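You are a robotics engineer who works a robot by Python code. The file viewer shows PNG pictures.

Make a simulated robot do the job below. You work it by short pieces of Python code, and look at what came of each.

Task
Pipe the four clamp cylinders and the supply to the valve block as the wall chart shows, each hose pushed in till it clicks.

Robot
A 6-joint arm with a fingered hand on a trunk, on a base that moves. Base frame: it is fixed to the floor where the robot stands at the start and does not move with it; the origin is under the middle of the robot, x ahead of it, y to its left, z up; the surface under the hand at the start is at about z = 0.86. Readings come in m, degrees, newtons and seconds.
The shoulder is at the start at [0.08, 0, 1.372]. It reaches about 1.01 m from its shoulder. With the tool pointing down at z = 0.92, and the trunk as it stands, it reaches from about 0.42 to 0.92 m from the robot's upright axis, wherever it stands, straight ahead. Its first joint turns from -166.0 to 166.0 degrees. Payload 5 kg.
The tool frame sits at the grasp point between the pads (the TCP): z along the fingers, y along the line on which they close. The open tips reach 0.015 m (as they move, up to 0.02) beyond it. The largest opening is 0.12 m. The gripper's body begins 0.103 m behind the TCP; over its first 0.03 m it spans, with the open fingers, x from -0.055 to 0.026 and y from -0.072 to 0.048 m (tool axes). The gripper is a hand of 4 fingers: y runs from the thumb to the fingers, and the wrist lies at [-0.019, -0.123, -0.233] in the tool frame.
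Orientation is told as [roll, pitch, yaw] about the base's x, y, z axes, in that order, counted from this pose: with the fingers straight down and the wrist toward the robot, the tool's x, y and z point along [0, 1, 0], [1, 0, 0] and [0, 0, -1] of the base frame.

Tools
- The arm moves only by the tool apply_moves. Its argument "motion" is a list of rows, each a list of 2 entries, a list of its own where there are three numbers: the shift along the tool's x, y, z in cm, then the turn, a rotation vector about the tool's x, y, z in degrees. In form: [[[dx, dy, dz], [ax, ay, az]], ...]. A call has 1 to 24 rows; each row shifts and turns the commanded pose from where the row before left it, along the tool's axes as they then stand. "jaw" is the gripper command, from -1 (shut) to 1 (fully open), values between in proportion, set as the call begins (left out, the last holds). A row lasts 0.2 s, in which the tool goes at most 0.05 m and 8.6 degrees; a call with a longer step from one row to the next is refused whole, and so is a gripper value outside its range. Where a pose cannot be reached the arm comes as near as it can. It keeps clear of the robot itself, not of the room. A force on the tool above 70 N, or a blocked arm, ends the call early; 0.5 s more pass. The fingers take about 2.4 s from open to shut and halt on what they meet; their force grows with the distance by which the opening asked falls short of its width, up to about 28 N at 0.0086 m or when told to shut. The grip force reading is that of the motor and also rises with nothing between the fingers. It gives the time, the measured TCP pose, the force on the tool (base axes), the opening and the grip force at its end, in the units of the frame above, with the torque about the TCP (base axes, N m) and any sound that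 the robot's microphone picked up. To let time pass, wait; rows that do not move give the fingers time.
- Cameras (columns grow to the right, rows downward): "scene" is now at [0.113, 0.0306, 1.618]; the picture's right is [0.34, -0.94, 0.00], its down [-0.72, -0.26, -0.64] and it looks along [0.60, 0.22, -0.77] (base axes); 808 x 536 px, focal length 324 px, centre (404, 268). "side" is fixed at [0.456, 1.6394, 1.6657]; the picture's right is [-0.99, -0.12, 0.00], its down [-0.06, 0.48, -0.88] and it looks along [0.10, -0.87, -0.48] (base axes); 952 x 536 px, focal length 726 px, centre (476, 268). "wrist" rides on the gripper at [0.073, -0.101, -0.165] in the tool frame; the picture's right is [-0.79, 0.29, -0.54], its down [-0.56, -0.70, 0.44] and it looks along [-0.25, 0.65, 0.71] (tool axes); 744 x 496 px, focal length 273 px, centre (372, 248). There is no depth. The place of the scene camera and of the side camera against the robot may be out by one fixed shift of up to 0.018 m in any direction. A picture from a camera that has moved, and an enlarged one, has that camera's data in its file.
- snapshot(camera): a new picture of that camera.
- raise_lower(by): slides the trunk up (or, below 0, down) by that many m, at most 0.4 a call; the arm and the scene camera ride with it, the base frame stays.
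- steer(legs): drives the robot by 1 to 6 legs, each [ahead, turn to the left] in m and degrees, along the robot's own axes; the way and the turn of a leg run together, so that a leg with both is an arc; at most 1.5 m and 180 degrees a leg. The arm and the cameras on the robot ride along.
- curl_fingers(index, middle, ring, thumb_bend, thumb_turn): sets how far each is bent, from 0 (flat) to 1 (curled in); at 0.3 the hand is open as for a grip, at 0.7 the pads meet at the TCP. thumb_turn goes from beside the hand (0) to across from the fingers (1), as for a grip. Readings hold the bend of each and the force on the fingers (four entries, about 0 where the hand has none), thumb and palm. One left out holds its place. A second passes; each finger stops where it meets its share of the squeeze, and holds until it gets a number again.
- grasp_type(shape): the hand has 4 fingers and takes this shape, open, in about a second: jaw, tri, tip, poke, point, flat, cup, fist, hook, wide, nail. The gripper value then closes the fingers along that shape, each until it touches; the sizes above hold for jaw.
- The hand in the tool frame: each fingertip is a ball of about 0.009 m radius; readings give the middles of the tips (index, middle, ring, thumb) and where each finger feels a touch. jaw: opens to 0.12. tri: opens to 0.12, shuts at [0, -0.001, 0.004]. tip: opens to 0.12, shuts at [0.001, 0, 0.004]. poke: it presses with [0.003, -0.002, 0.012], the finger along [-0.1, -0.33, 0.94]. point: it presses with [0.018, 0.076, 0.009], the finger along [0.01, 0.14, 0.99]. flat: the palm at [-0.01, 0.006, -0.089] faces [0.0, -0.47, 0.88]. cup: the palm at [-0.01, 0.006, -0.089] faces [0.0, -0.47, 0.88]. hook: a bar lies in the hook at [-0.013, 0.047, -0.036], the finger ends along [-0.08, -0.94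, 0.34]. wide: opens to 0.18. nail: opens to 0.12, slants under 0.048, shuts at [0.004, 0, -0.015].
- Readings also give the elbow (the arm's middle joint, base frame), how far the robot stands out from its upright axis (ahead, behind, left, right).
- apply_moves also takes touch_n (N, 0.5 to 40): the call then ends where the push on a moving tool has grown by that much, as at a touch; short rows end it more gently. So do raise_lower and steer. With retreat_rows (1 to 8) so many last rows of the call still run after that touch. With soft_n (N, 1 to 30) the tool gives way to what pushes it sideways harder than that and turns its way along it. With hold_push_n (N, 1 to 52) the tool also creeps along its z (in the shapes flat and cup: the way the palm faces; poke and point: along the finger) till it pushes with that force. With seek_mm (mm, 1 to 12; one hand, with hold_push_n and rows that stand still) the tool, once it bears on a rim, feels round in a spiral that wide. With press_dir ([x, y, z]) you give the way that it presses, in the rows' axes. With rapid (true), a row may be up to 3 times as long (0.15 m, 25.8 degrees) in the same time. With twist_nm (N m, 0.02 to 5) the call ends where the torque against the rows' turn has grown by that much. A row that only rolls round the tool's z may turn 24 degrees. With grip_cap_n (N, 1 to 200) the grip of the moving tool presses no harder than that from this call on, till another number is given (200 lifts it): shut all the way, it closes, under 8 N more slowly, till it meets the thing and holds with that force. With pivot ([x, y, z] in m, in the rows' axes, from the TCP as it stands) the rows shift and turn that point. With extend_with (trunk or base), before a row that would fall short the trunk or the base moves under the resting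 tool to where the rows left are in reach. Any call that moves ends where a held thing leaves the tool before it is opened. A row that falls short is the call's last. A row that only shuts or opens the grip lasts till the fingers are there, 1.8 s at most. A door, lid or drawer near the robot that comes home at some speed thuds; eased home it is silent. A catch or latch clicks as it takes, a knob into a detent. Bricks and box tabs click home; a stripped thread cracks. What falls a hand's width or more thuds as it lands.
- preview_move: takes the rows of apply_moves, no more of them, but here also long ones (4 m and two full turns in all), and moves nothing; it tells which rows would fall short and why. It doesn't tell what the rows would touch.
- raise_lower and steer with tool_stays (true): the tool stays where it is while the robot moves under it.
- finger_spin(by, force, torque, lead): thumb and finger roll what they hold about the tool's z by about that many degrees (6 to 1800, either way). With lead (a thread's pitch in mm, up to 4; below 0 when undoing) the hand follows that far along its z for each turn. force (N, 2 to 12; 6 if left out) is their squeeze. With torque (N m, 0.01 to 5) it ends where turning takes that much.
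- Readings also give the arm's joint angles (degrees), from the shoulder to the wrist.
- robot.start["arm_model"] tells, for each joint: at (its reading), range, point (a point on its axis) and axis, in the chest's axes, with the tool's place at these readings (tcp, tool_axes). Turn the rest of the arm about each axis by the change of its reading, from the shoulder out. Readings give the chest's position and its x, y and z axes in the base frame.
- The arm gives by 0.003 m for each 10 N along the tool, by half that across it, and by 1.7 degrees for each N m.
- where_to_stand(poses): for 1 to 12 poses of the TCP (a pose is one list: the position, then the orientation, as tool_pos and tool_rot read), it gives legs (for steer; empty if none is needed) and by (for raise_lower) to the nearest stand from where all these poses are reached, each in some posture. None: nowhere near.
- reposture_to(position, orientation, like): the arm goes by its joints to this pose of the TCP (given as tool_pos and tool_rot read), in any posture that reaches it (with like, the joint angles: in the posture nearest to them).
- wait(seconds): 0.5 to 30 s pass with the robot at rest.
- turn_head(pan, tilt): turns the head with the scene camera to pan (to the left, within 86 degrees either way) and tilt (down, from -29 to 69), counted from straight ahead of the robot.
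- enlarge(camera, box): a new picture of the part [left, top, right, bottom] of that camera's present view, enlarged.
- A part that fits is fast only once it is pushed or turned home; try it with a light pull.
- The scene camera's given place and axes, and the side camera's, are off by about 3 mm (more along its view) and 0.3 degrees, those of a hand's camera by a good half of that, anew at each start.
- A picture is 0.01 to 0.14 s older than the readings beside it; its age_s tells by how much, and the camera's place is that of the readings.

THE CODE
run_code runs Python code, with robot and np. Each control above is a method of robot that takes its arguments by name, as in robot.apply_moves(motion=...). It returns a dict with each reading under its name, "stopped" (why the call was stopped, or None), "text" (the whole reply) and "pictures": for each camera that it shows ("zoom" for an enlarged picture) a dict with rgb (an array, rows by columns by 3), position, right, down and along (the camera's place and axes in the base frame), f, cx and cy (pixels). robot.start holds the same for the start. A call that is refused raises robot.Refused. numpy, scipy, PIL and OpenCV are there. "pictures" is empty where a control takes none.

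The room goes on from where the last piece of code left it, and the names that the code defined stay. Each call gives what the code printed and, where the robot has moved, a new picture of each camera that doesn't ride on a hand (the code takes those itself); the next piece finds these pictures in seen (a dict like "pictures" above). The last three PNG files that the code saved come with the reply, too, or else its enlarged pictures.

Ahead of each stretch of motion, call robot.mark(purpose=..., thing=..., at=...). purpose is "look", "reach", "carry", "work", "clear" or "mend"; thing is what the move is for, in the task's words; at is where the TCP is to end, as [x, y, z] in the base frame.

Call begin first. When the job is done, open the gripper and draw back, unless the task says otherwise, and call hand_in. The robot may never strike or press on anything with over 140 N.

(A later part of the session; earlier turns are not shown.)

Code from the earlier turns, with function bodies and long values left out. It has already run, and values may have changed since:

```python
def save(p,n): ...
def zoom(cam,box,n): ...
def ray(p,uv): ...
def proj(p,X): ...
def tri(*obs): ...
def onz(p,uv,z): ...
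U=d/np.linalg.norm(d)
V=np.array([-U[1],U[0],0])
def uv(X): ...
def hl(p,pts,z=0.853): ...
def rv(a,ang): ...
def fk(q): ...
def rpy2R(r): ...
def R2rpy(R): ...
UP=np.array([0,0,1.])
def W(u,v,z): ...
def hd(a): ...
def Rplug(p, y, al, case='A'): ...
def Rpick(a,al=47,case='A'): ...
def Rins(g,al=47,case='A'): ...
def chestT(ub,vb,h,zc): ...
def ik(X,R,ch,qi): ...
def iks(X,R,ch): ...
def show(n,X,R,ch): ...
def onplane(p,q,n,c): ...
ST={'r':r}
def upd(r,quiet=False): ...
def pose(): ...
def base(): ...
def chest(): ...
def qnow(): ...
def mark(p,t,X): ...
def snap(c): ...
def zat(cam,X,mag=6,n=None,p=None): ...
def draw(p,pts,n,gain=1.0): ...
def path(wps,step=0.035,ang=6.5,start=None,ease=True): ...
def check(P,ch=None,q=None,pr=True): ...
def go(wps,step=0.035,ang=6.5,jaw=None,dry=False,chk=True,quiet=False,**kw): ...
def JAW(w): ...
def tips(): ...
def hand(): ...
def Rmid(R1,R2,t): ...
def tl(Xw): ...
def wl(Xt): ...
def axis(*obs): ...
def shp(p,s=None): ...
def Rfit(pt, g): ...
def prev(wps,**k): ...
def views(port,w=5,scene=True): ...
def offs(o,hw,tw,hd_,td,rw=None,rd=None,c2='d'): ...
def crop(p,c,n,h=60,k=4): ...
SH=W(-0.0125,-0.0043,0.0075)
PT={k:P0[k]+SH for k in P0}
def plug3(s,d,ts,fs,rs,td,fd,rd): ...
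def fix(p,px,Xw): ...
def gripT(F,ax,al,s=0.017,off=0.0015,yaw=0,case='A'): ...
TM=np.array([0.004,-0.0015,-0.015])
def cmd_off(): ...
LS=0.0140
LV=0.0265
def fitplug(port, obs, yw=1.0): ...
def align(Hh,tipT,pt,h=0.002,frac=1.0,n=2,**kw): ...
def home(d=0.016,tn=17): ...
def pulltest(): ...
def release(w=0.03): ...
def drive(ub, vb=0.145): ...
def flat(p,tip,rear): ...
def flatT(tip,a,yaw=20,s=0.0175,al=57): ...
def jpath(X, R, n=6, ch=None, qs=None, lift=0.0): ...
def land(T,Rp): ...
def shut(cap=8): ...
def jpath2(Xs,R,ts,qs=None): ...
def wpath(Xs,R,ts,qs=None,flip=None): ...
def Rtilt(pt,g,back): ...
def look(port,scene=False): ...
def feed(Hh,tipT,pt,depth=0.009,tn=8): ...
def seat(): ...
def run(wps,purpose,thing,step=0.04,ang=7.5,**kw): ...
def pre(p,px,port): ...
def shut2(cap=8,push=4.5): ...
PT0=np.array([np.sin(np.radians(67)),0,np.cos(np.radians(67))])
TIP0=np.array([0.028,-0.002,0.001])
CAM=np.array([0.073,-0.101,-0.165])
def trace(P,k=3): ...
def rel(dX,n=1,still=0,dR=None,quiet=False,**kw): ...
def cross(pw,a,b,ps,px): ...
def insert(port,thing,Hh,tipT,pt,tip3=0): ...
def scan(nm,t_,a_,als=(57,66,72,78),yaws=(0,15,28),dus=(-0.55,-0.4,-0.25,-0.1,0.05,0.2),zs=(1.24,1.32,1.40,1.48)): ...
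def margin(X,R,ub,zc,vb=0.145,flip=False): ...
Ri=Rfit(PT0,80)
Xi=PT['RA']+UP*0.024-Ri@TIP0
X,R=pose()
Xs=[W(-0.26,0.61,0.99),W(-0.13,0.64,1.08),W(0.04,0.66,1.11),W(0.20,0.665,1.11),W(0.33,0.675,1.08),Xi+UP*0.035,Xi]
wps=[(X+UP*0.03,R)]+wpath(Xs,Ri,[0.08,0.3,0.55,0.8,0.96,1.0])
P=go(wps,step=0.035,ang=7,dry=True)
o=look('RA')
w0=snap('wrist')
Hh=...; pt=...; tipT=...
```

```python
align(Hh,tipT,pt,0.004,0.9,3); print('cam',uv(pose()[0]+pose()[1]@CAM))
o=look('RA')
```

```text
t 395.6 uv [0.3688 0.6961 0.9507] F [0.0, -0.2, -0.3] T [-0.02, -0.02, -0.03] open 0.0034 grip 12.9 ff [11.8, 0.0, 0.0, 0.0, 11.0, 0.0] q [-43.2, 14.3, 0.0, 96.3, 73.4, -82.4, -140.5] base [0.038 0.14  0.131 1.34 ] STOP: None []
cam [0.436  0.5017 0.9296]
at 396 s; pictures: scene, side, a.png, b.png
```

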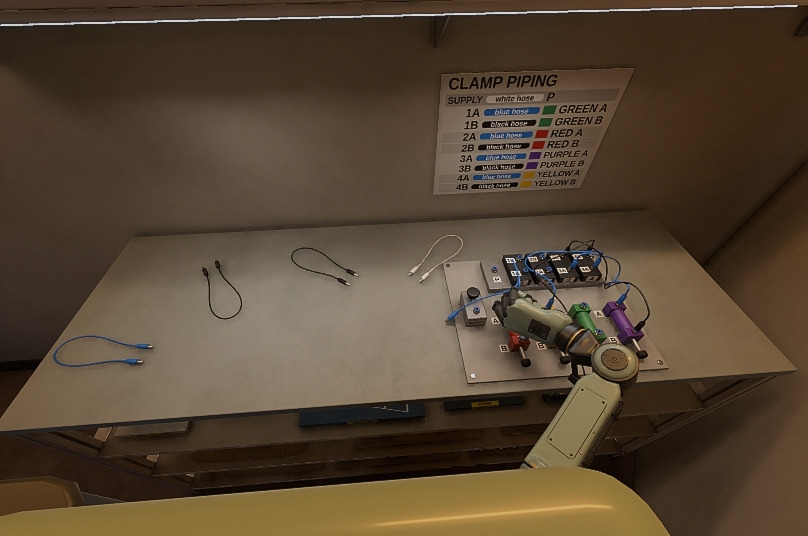

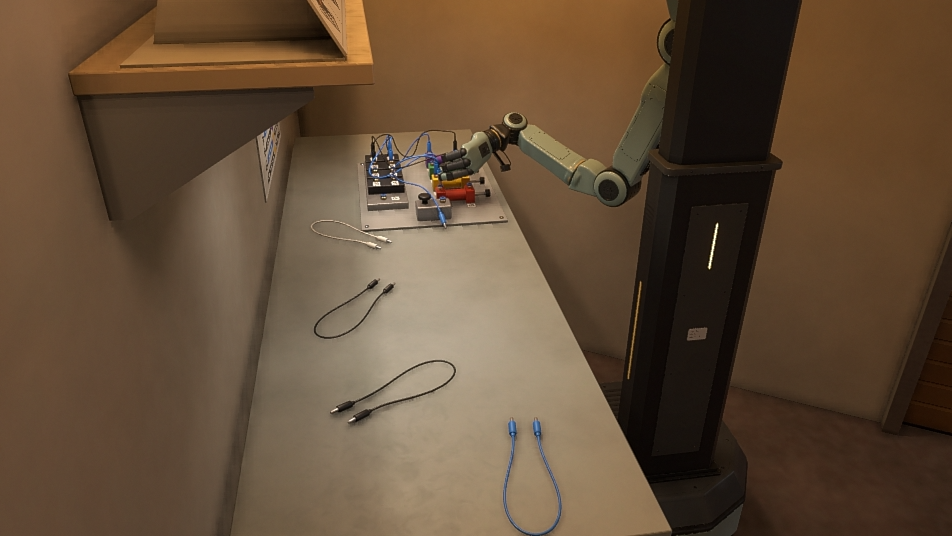

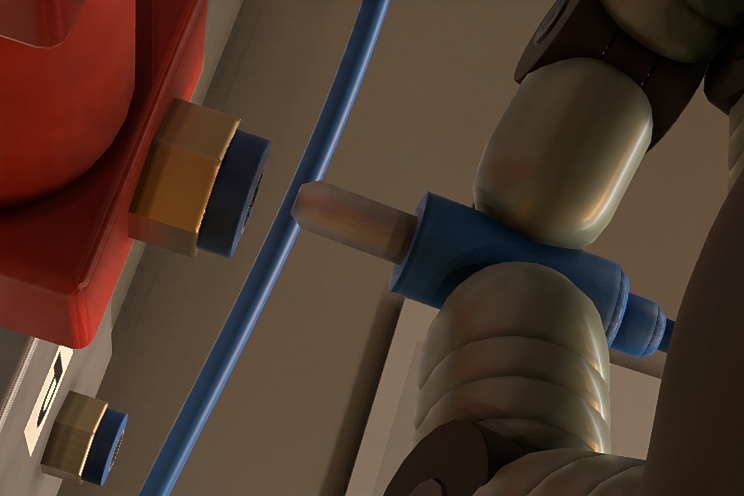

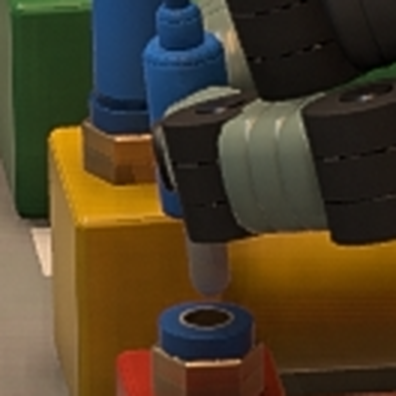

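```python
Hh,tipT,pt=fitplug('RA',[(o['w'],0,(253,199),{0:(295,203),LS:(410,242),LS+LV+0.005:(660,334)}),(o['d'],1,(207,317),{0:(210,293),LS+LV+0.005:(179,15)})])
ok=insert('RA','blue hose into RED A',Hh,tipT,pt)
o=look('RA')
s_=zat('scene',W(0.26,0.70,0.90)-SH,6,'c.png')
```

```text
tipT [ 0.0303 -0.0029 -0.0027] alpha 73.4 skew -4.6 sd [0.2 0.3 0.4 0.8 0.6] chi 5.7 grip from front 0.0141 off 0.0050
hole [0.3681 0.6837 0.9179] map diff [-0.0011 -0.0004 -0.0001] hole-tip [ 0.0011  0.0004 -0.0051] axis [-0.0192 -0.0564 -0.9982]
t 398.3 uv [0.3705 0.6964 0.9375] F [-1.3, -2.7, -3.2] T [-0.07, -0.03, 0.05] open 0.0024 grip 28.2 ff [25.7, 0.0, 0.1, 0.0, 27.8, 0.1] q [-43.1, 14.0, 0.0, 94.4, 73.6, -82.0, -142.6] base [0.038 0.14  0.131 1.34 ] STOP: stopped in row 7: the force on the tool changed by as much as was asked; the commanded pose now lies on the row's line, as far along as the tool got ["stopped in row 7: the force on the tool changed by as much as was asked; the commanded pose now lies on the row's line, as far along as the tool got"]
tips [0.0049, 0.0089, -0.0139] [0.0011, -0.0136, -0.0173] touch [[0.004, 0.0019, -0.0109], None, None, [0.0037, -0.0079, -0.0118]] bend [0.75, 1.0, 1.0, 0.48, 1.0]
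depth 0.0081
t 400.1 uv [0.3696 0.6947 0.9278] F [-2.0, -2.5, 12.2] T [-0.07, 0.11, 0.05] open 0.0024 grip 27.6 ff [26.3, 0.1, 0.0, 0.0, 27.9, 0.0] q [-43.0, 13.8, 0.0, 93.1, 74.3, -81.5, -144.2] base [0.038 0.14  0.131 1.339] STOP: None []
t 400.9 uv [0.3707 0.6939 0.9277] F [0.1, -2.5, 14.3] T [-0.13, 0.12, 0.03] open 0.0024 grip 27.9 ff [26.1, 0.0, 0.1, 0.0, 28.0, 0.1] q [-43.0, 13.7, 0.0, 92.7, 74.4, -81.4, -144.8] base [0.038 0.14  0.131 1.339] STOP: None ['heard: snap']
tips [0.0049, 0.0089, -0.0139] [0.0011, -0.0136, -0.0173] touch [[0.0037, 0.0032, -0.0109], None, None, [0.0032, -0.008, -0.0117]] bend [0.75, 1.0, 1.0, 0.48, 1.0]
t 401.8 uv [0.3705 0.6955 0.9301] F [-1.9, -1.4, -4.8] T [-0.06, -0.11, 0.01] open 0.0021 grip 28.4 ff [26.9, 0.1, 0.1, 0.0, 28.0, 0.0] q [-43.0, 13.8, 0.0, 93.4, 74.1, -81.8, -143.7] base [0.038 0.14  0.131 1.339] STOP: None []
holds True
at 402 s; pictures: scene, side, a.png, b.png, c.png
```

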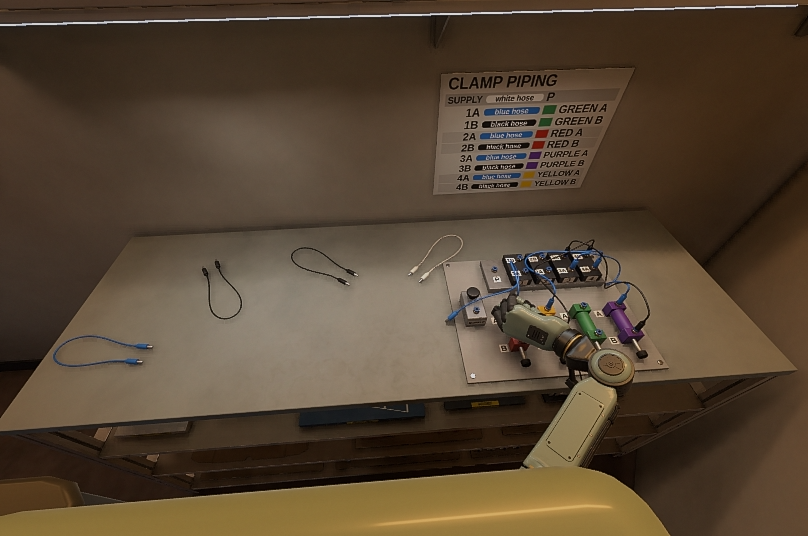

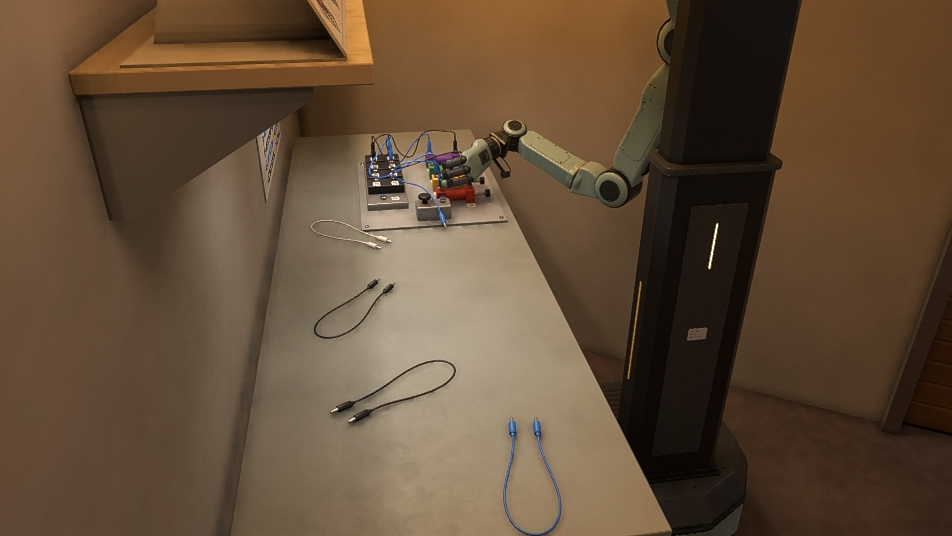

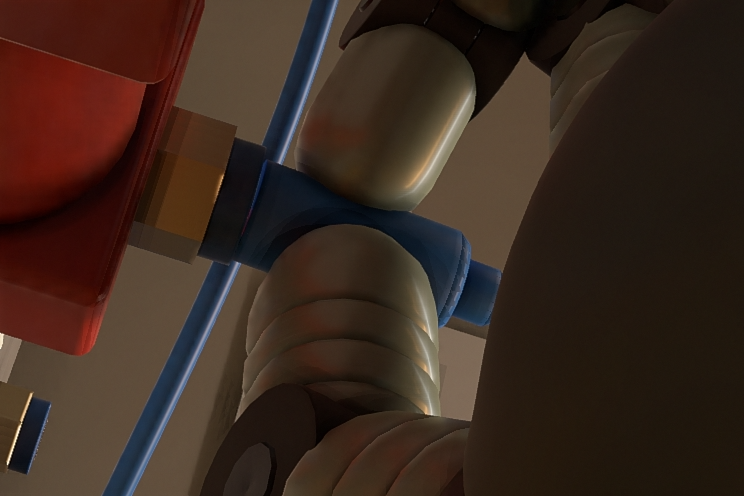

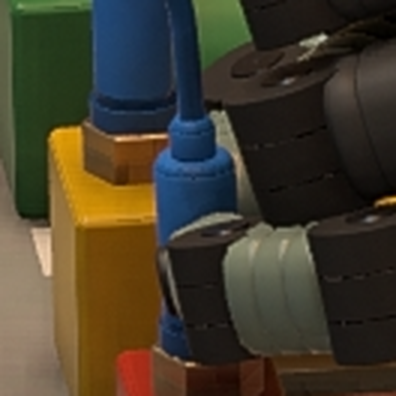

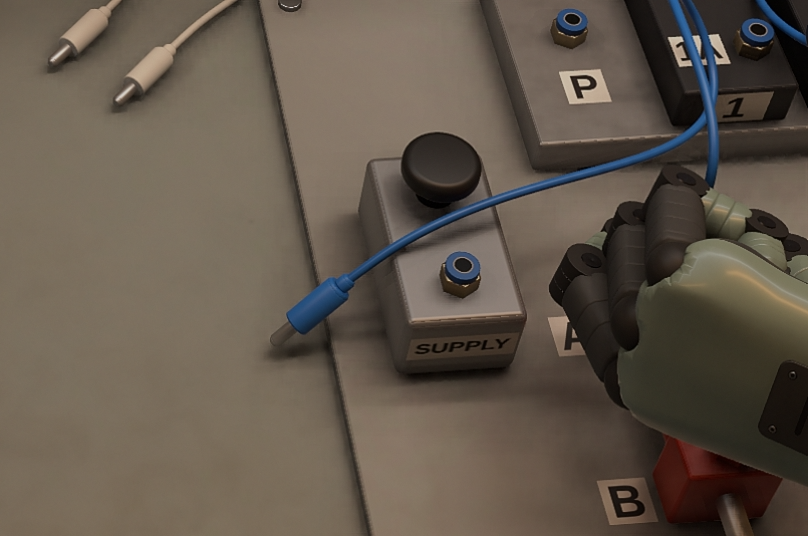

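```python
X,R=pose(); g=hd(80)
mark('clear','blue hose in RED A',X-g*0.04+UP*0.08)
release(0.028)
X,R=pose()
go([(X-g*0.025+UP*0.014,R),(X-g*0.04+UP*0.08,R)],step=0.025)
s_=zat('scene',W(0.25,0.70,0.90)-SH,6); d_=zat('side',W(0.25,0.70,0.90)-SH,6)
s2=crop(s_,W(0.25,0.70,0.895)-SH,'a.png',170,2); d2=crop(d_,W(0.25,0.70,0.895)-SH,'b.png',170,2)
```

```text
opened 0.0301 [-0.3, 0.3, 0.2] 403.3
rows 6 maxerr 0.0000 maxstep [1. 1. 3. 0. 2. 3.] qmin [ -43.   11.   93.   74.  -88. -144.] qmax [ -40.   14.  108.   75.  -81. -131.] end [ -40.   13.  108.   74.  -88. -131.] elbow min z 0.95 end elbow [0.22 0.23 0.95]
t 404.8 uv [0.3626 0.6572 1.0076] F [1.7, -0.1, -0.2] T [0.0, 0.03, 0.01] open 0.0296 grip 0.1 ff [0.0, 0.0, 0.1, 0.1, 0.1, 0.1] q [-39.9, 12.9, 0.0, 108.4, 74.2, -88.2, -130.8] base [0.038 0.14  0.131 1.339] STOP: None []
at 405 s; pictures: scene, side, a.png, b.png
```

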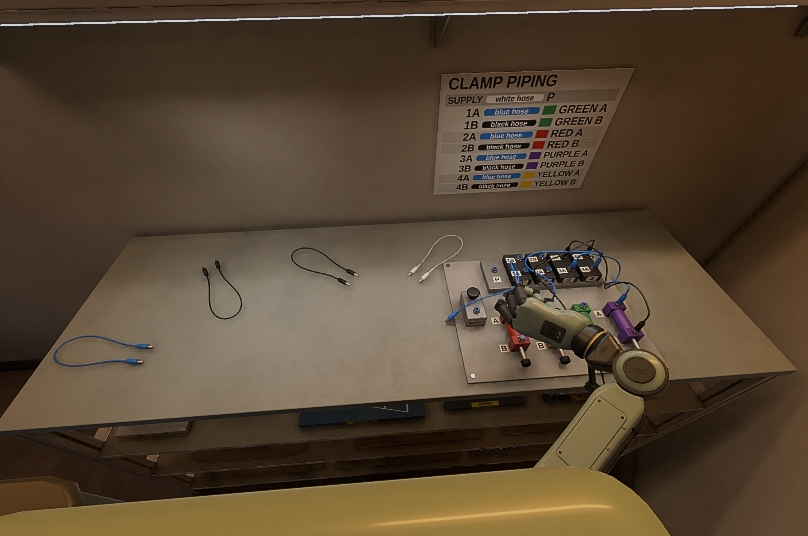

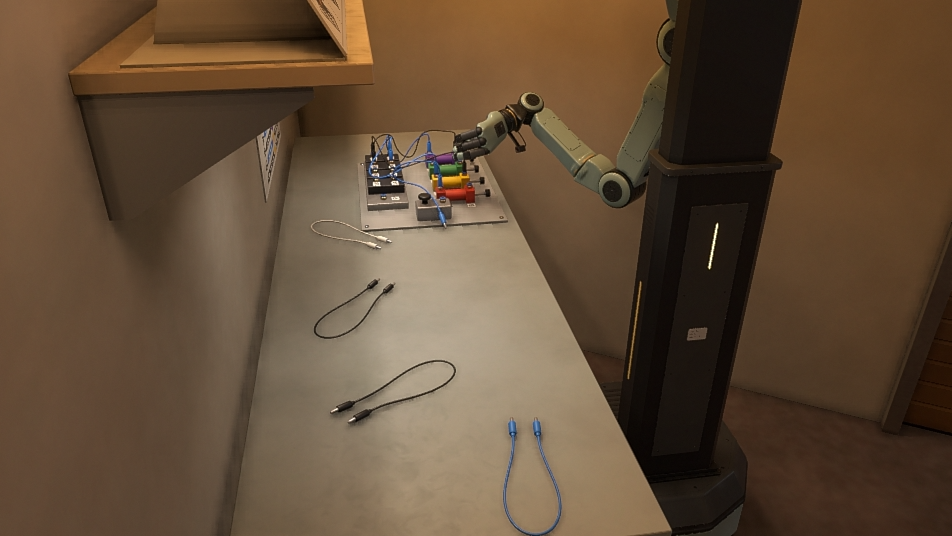

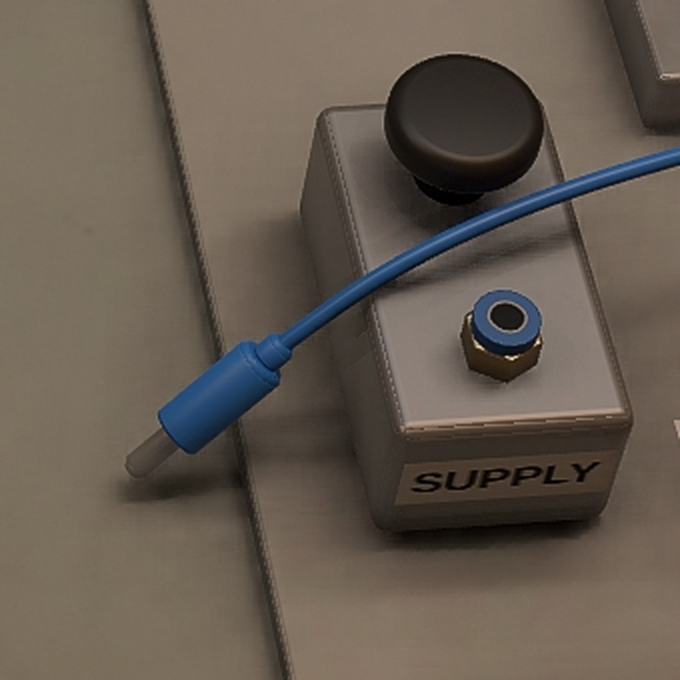

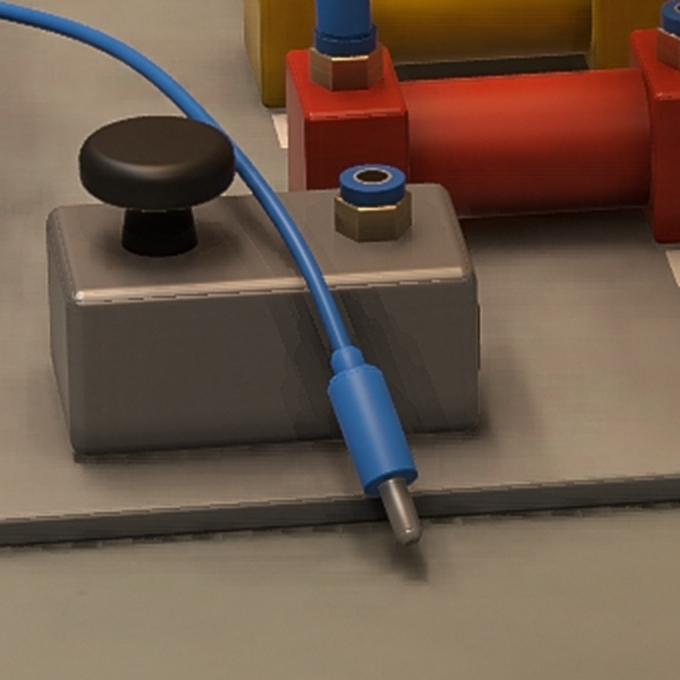

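```python
sf=fix(s2,(506,317),PT['S']); df=fix(d2,(372,176),PT['S'])
T_,F_,B_,ax=plug3(sf,df,(132,470),(178,432),(262,361),(409,538),(392,482),(352,378))
print('box corners',[uv(tri((sf,a_),(df,b_))[0]).round(3) for a_,b_ in [((400,430),(468,272)),((325,110),(80,296)),((463,112),(157,145))]])
KN=[np.array([-0.0434,0.026,-0.033]),np.array([-0.021,0.028,-0.028]),np.array([-0.04,0.0,-0.055])]
for al in (45,52,60):
    for yaw in (0,15):
        T,Rp=gripT(F_,ax,al,s=0.0135,off=0.002,yaw=yaw)
        print(al,yaw,'pinch',uv(T+Rp@TM).round(3),'knuckles',[uv(T+Rp@k).round(3) for k in KN],'thumbIP',uv(T+Rp@np.array([0,-0.045,-0.018])).round(3),'cam',uv(T+Rp@CAM).round(2)); show('  ',T,Rp,chest())
```

```text
tip [0.2045 0.6906 0.8674] [0.6, 0.6] front [0.2141 0.6932 0.8767] [0.1, 0.1] rear [0.2319 0.6992 0.8936] [0.2, 0.2] dir 197.5 slant 43.1
box corners [array([0.254, 0.671, 0.907]), array([0.255, 0.756, 0.907]), array([0.278, 0.735, 0.931])]
45 0 pinch [0.222 0.696 0.887] knuckles [array([0.26 , 0.736, 0.904]), array([0.238, 0.732, 0.9  ]), array([0.265, 0.711, 0.926])] thumbIP [0.239 0.655 0.89 ] cam [0.19 0.58 1.04]
   wrist [0.29 0.59 1.1 ] dist 0.531 [([-69, 18, 102, 23, -91, -31], [0.18, 0.3, 0.96]), ([-69, 18, 102, -157, 91, 149], [0.18, 0.3, 0.96])]
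45 15 pinch [0.222 0.696 0.887] knuckles [array([0.248, 0.745, 0.904]), array([0.228, 0.734, 0.9  ]), array([0.26 , 0.721, 0.926])] thumbIP [0.249 0.661 0.89 ] cam [0.22 0.58 1.04]
   wrist [0.31 0.61 1.1 ] dist 0.557 [([-67, 22, 97, 31, -96, -45], [0.19, 0.32, 0.98]), ([-67, 22, 97, -149, 96, 135], [0.19, 0.32, 0.98])]
52 0 pinch [0.222 0.696 0.887] knuckles [array([0.257, 0.736, 0.91 ]), array([0.236, 0.731, 0.903]), array([0.26 , 0.709, 0.931])] thumbIP [0.239 0.655 0.891] cam [0.17 0.58 1.03]
   wrist [0.26 0.58 1.11] dist 0.516 [([-72, 16, 106, 17, -88, -33], [0.17, 0.29, 0.96]), ([-72, 16, 106, -163, 88, 147], [0.17, 0.29, 0.96])]
52 15 pinch [0.222 0.696 0.887] knuckles [array([0.246, 0.743, 0.91 ]), array([0.226, 0.733, 0.903]), array([0.255, 0.719, 0.931])] thumbIP [0.249 0.661 0.891] cam [0.21 0.57 1.03]
   wrist [0.29 0.6  1.11] dist 0.537 [([-69, 19, 101, 26, -93, -47], [0.18, 0.3, 0.97]), ([-69, 19, 101, -154, 93, 133], [0.18, 0.3, 0.97])]
60 0 pinch [0.222 0.696 0.887] knuckles [array([0.254, 0.735, 0.916]), array([0.234, 0.73 , 0.906]), array([0.254, 0.707, 0.936])] thumbIP [0.238 0.655 0.891] cam [0.16 0.57 1.02]
   wrist [0.23 0.57 1.1 ] dist 0.501 [([-75, 14, 109, 10, -85, -34], [0.15, 0.28, 0.95])]
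60 15 pinch [0.222 0.696 0.887] knuckles [array([0.243, 0.742, 0.916]), array([0.224, 0.732, 0.906]), array([0.25 , 0.715, 0.936])] thumbIP [0.248 0.661 0.891] cam [0.19 0.56 1.02]
   wrist [0.26 0.58 1.1 ] dist 0.516 [([-72, 16, 106, 21, -88, -50], [0.17, 0.29, 0.96]), ([-72, 16, 106, -159, 88, 130], [0.17, 0.29, 0.96])]
at 405 s; pictures: none, as the robot has not moved
```

```python
f=np.array(ST['r']['fingertips']); print(f)
knob=W(0.278,0.736,0.931)
for al,yaw in ((56,7),(60,7),(60,3)):
    T,Rp=gripT(F_,ax,al,s=0.0135,off=0.002,yaw=yaw)
    print(al,yaw,[uv(T+Rp@k).round(3) for k in f],[round(np.linalg.norm(T+Rp@k-knob),3) for k in list(f)+KN[:1]])
T,Rp=gripT(F_,ax,58,s=0.0135,off=0.002,yaw=6)
Hv=T+UP*0.03-U*0.008
Xs=[W(0.33,0.66,1.06),W(0.27,0.675,1.06),W(0.22,0.69,1.0),W(0.208,0.695,0.945),Hv]
wps=wpath(Xs,Rp,[0.15,0.5,0.87,1.0])
P=go(wps,step=0.035,ang=7,dry=True); trace(P)
```

```text
[[ 0.0038  0.0226 -0.015 ]
 [-0.0107 -0.0056 -0.0564]
 [-0.0324 -0.0093 -0.0663]
 [ 0.0023 -0.0242 -0.0167]]
56 7 [array([0.212, 0.718, 0.887]), array([0.231, 0.695, 0.931]), array([0.251, 0.7  , 0.944]), array([0.233, 0.676, 0.889])] [np.float64(0.081), np.float64(0.062), np.float64(0.047), np.float64(0.086), np.float64(0.033)]
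60 7 [array([0.212, 0.718, 0.887]), array([0.228, 0.694, 0.931]), array([0.247, 0.698, 0.946]), array([0.233, 0.676, 0.889])] [np.float64(0.081), np.float64(0.065), np.float64(0.051), np.float64(0.086), np.float64(0.033)]
60 3 [array([0.214, 0.718, 0.887]), array([0.228, 0.694, 0.931]), array([0.247, 0.697, 0.946]), array([0.231, 0.675, 0.889])] [np.float64(0.079), np.float64(0.065), np.float64(0.052), np.float64(0.087), np.float64(0.03)]
to [-74.  17. 110.  15. -91. -38.]
rows 16 maxerr 0.0000 maxstep [4. 1. 5. 6. 1. 9.] qmin [ -75.   13.  108.   15.  -92. -131.] qmax [-40.  17. 130.  74. -88. -38.] end [-74.  17. 110.  15. -91. -38.] elbow min z 0.95 end elbow [0.16 0.29 0.96]
[0.363 0.657 1.008] wrist [0.456 0.426 1.094] cam [0.43  0.463 0.987] plug [-0.08  0.06 -0.99]
[0.327 0.661 1.06 ] wrist [0.4   0.429 1.164] cam [0.38  0.461 1.054] plug [-0.05  0.01 -1.  ]
[0.275 0.674 1.06 ] wrist [0.324 0.456 1.201] cam [0.289 0.47  1.09 ] plug [-0.24 -0.17 -0.96]
[0.24  0.684 1.039] wrist [0.273 0.485 1.21 ] cam [0.22  0.489 1.105] plug [-0.45 -0.26 -0.85]
[0.216 0.691 0.989] wrist [0.24  0.52  1.189] cam [0.17  0.52  1.095] plug [-0.65 -0.28 -0.71]
[0.215 0.698 0.915] wrist [0.239 0.569 1.144] cam [0.16  0.56  1.058] plug [-0.75 -0.32 -0.58]
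[0.22  0.7   0.903] wrist [0.245 0.577 1.136] cam [0.165 0.566 1.051] plug [-0.76 -0.33 -0.56]
at 405 s; pictures: none, as the robot has not moved
```

```python
run(wps,'reach','blue hose, free end',step=0.03,ang=7,jaw=JAW(0.028))
w_=zat('wrist',F_,4,'a.png'); print(proj(w_,T_),proj(w_,F_),proj(w_,B_))
d_=zat('side',W(0.25,0.70,0.90)-SH,6); d2=crop(d_,W(0.25,0.70,0.905)-SH,'b.png',200,1.5 and 2)
```

```text
rows 16 maxerr 0.0000 maxstep [ 4.  1.  5.  6.  1. 10.] qmin [ -75.   13.  108.   15.  -92. -131.] qmax [-40.  17. 130.  74. -88. -38.] end [-74.  17. 110.  15. -91. -38.] elbow min z 0.95 end elbow [0.16 0.29 0.96]
t 408.5 uv [0.2195 0.7    0.9035] F [0.5, -1.6, 0.7] T [-0.01, 0.01, 0.02] open 0.0296 grip 0.0 ff [0.0, 0.0, 0.1, 0.0, 0.0, 0.0] q [-73.9, 17.2, 0.0, 110.0, 15.3, -91.5, -38.2] base [0.038 0.14  0.131 1.339] STOP: None []
[311.2241 224.3059] [371.7005 249.0231] [490.6084 293.2822]
at 408 s; pictures: scene, side, a.png, b.png
```

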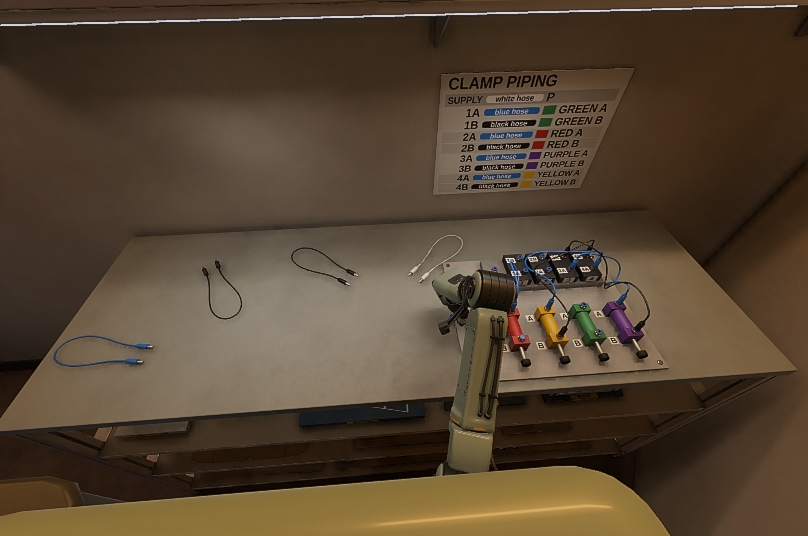

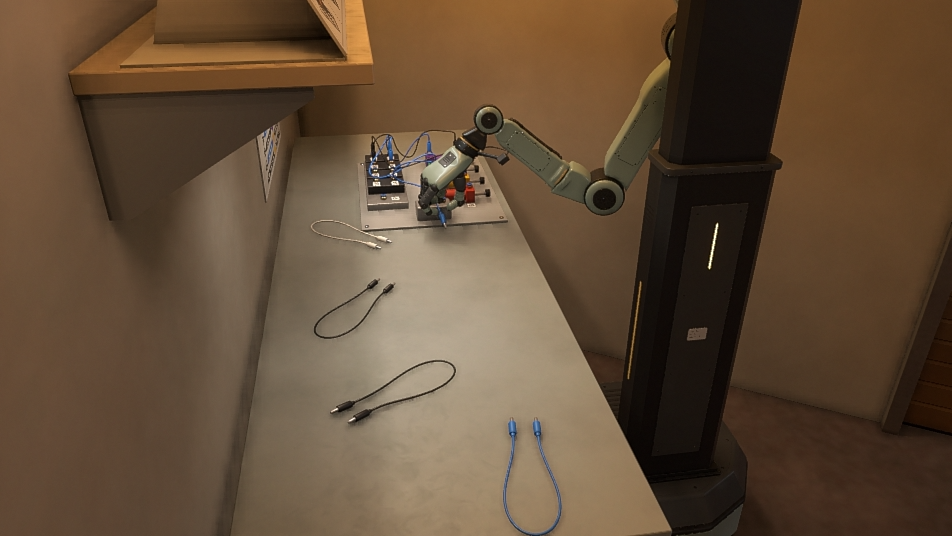

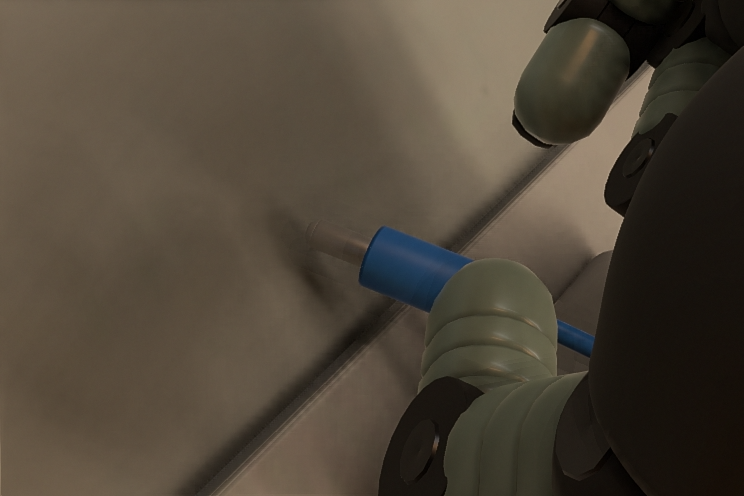

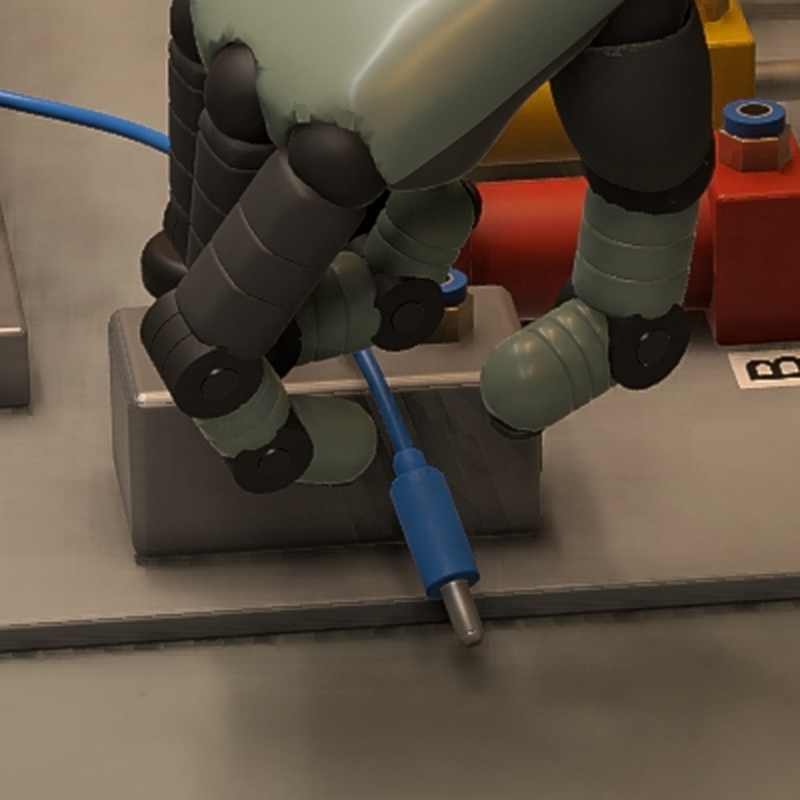

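```python
o_,dd_=ray(w_,(372,256)); F2=o_+dd_*((F_-o_)@dd_); print(uv(F2-F_))
T,Rp=gripT(F2,ax,58,s=0.0135,off=0.001,yaw=6)
mark('reach','blue hose, free end',T)
r=go([(T+UP*0.012-U*0.003,Rp),(T,Rp)],step=0.008,chk=False,touch_n=3); hand()
w_=zat('wrist',F2,4,'a.png')
d_=zat('side',W(0.25,0.70,0.90)-SH,6); d2=crop(d_,W(0.25,0.70,0.905)-SH,'b.png',200,2)
```

```text
[ 0.0012 -0.0007 -0.0002]
t 410.7 uv [0.2304 0.7005 0.8727] F [1.0, -0.9, 0.0] T [-0.01, -0.01, 0.01] open 0.0296 grip 0.0 ff [0.1, 0.0, 0.0, 0.0, 0.1, 0.1] q [-72.6, 15.4, 0.0, 106.8, 16.0, -86.9, -40.6] base [0.038 0.14  0.131 1.339] STOP: None []
tips [0.0038, 0.0226, -0.015] [0.0023, -0.0242, -0.0167] touch None bend [0.71, 0.93, 0.95, 0.48, 1.0]
at 411 s; pictures: scene, side, a.png, b.png
```

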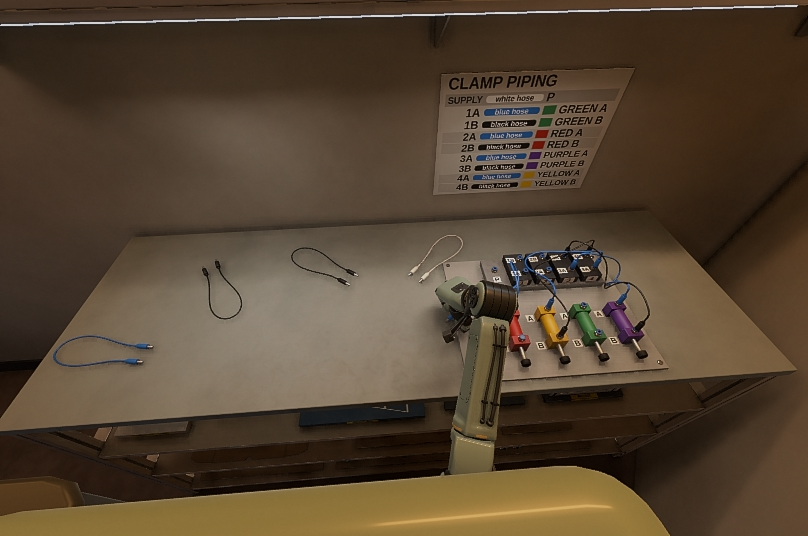

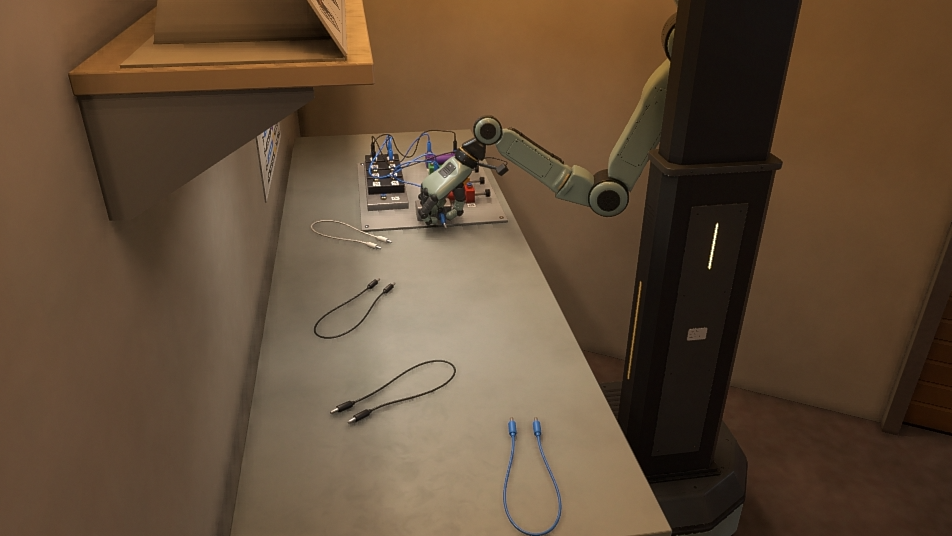

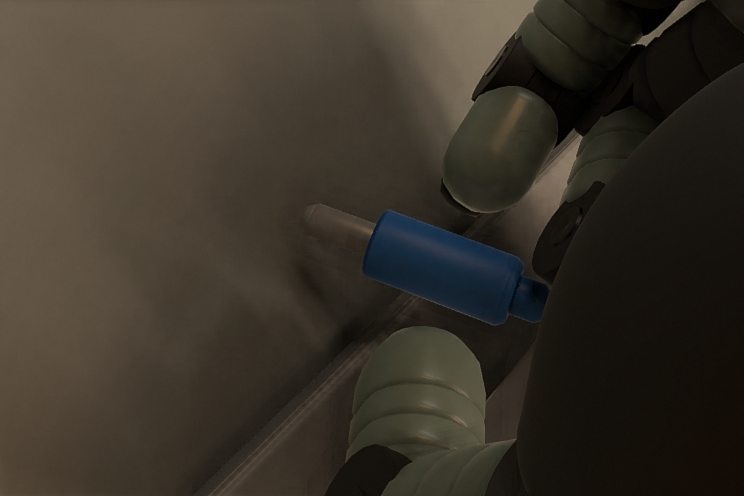

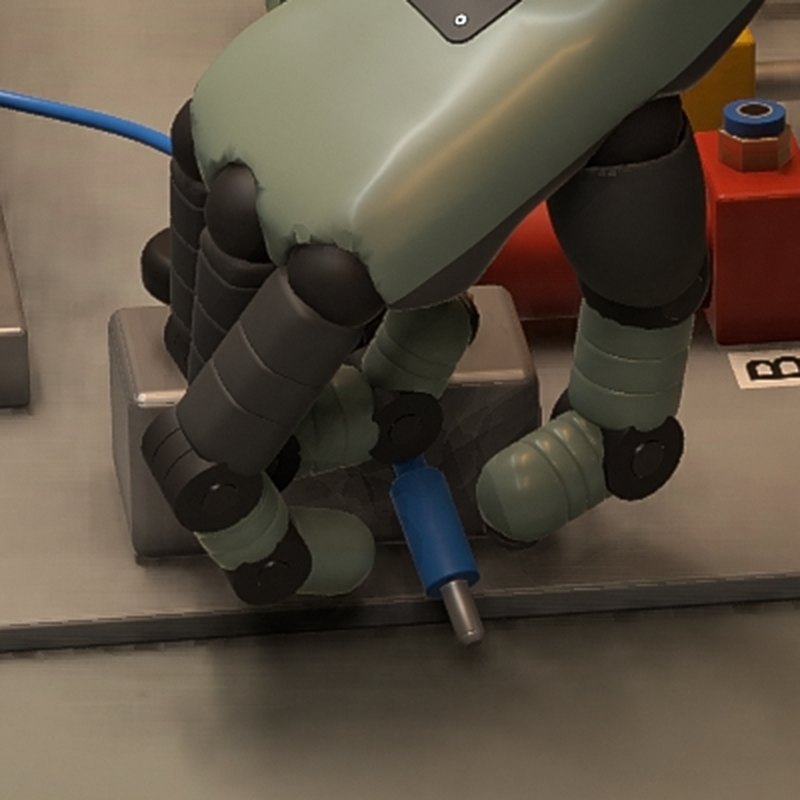

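```python
rel([0,0,0],1,jaw=-1.0,grip_cap_n=8); hand()
w_=zat('wrist',pose()[0]+pose()[1]@np.array([0.01,0,-0.005]),5,'a.png')
d_=zat('side',W(0.25,0.70,0.90)-SH,6); d2=crop(d_,W(0.25,0.70,0.905)-SH,'b.png',200,2)
```

```text
t 412.2 uv [0.2304 0.7005 0.8728] F [0.2, 0.2, 0.6] T [-0.03, -0.02, -0.01] open 0.0081 grip 8.5 ff [4.7, 0.0, 0.1, 0.0, 4.7, 0.0] q [-72.6, 15.4, 0.0, 106.8, 16.0, -86.9, -40.6] base [0.038 0.14  0.131 1.339] STOP: None []
tips [0.0061, 0.0107, -0.0145] [0.0032, -0.0163, -0.0167] touch [[0.0064, 0.0031, -0.0161], None, None, [0.0036, -0.0097, -0.0166]] bend [0.75, 0.95, 0.96, 0.48, 1.0]
at 412 s; pictures: scene, side, a.png, b.png
```

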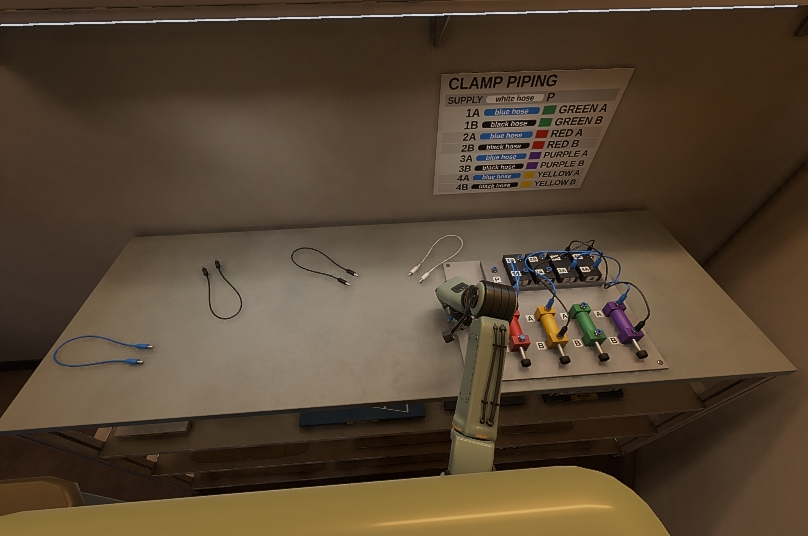

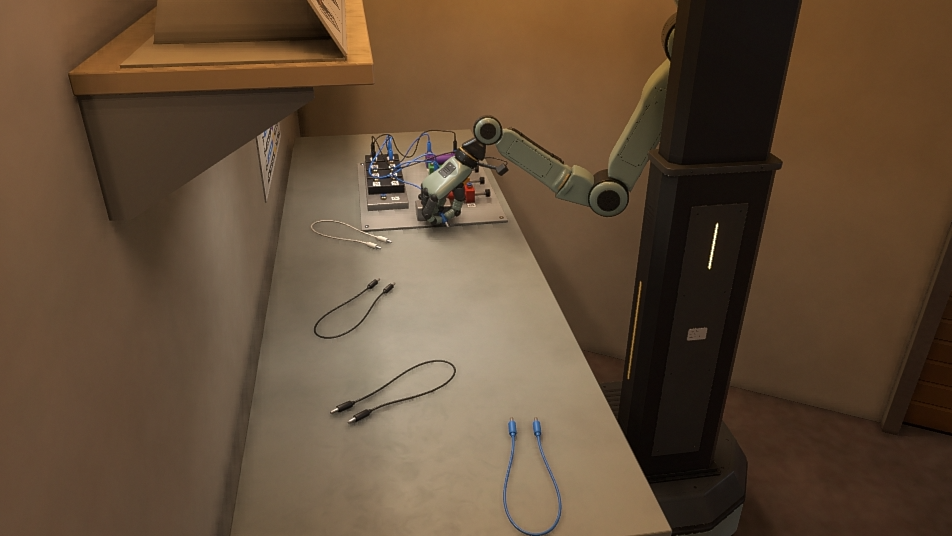

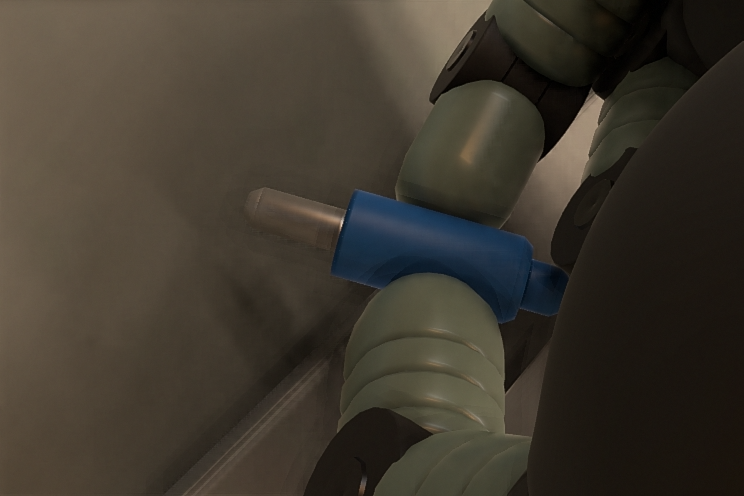

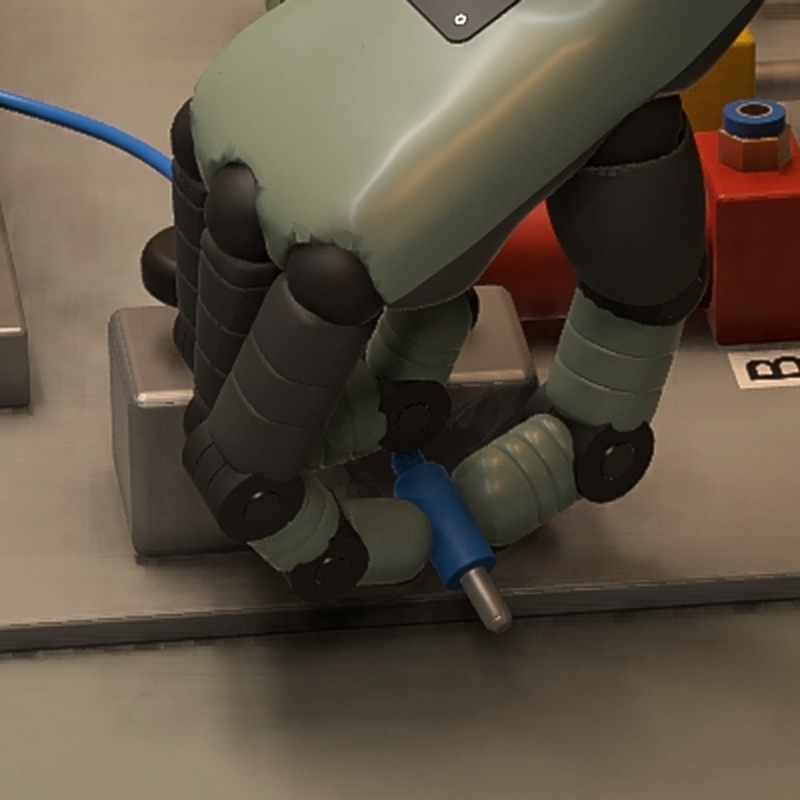

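```python
PT1=np.array([np.sin(np.radians(60)),0,np.cos(np.radians(60))]); TIP1=np.array([0.0046,-0.003,-0.0155])+PT1*0.0285
Ri=Rfit(PT1,-22); Xi=PT['2A']+UP*0.03-Ri@TIP1
X,R=pose()
Xs=[W(0.23,0.71,1.02),W(0.29,0.76,1.09),W(0.38,0.81,1.115),W(0.47,0.825,1.085),Xi+UP*0.04+V*0.005,Xi]
wps=[(X+UP*0.05-U*0.012,R)]+wpath(Xs,Ri,[0.1,0.35,0.65,0.9,1.0])
P=go(wps,step=0.03,ang=7,dry=True); trace(P,4)
run(wps,'carry','blue hose to 2A',step=0.03,ang=7,grip_cap_n=200,jaw=-1.0); hand()
o=look('2A',True)
```

```text
to [-74.  42.  63. -55. -66. -11.]
rows 22 maxerr 0.0000 maxstep [2. 3. 7. 6. 4. 3.] qmin [-79.  15.  63. -55. -94. -41.] qmax [-73.  42. 127.  16. -66. -11.] end [-74.  42.  63. -55. -66. -11.] elbow min z 0.96 end elbow [0.2  0.43 1.06]
[0.23  0.7   0.873] wrist [0.255 0.577 1.105] cam [0.176 0.566 1.02 ] plug [-0.76 -0.33 -0.56]
[0.22  0.702 0.962] wrist [0.229 0.549 1.177] cam [0.154 0.552 1.087] plug [-0.73 -0.23 -0.64]
[0.255 0.732 1.063] wrist [0.201 0.532 1.226] cam [0.145 0.571 1.131] plug [-0.63  0.08 -0.77]
[0.343 0.794 1.11 ] wrist [0.208 0.614 1.249] cam [0.18  0.673 1.151] plug [-0.46  0.31 -0.83]
[0.452 0.827 1.095] wrist [0.249 0.714 1.219] cam [0.256 0.765 1.114] plug [-0.2   0.31 -0.93]
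[0.523 0.805 1.013] wrist [0.297 0.754 1.139] cam [0.319 0.777 1.027] plug [-0.09  0.12 -0.99]
[0.523 0.801 0.981] wrist [0.299 0.759 1.115] cam [0.319 0.775 1.001] plug [-0.11  0.05 -0.99]
rows 22 maxerr 0.0000 maxstep [2. 3. 7. 6. 4. 3.] qmin [-79.  15.  63. -55. -94. -41.] qmax [-73.  42. 127.  16. -66. -11.] end [-74.  42.  63. -55. -66. -11.] elbow min z 0.96 end elbow [0.2  0.43 1.06]
t 417.2 uv [0.5253 0.7989 0.9819] F [0.3, 0.3, -0.2] T [-0.04, 0.01, -0.02] open 0.0037 grip 28.1 ff [23.9, 0.0, 0.0, 0.0, 23.7, 0.1] q [-73.6, 42.1, 0.0, 63.2, -54.9, -65.9, -11.1] base [0.038 0.14  0.131 1.34 ] STOP: None []
tips [0.0073, 0.0079, -0.0152] [0.0033, -0.0141, -0.017] touch [[0.0063, 0.0036, -0.0144], None, None, [0.0048, -0.0079, -0.0135]] bend [0.75, 1.0, 1.0, 0.48, 1.0]
at 417 s; pictures: scene, side, a.png, b.png, c.png
```

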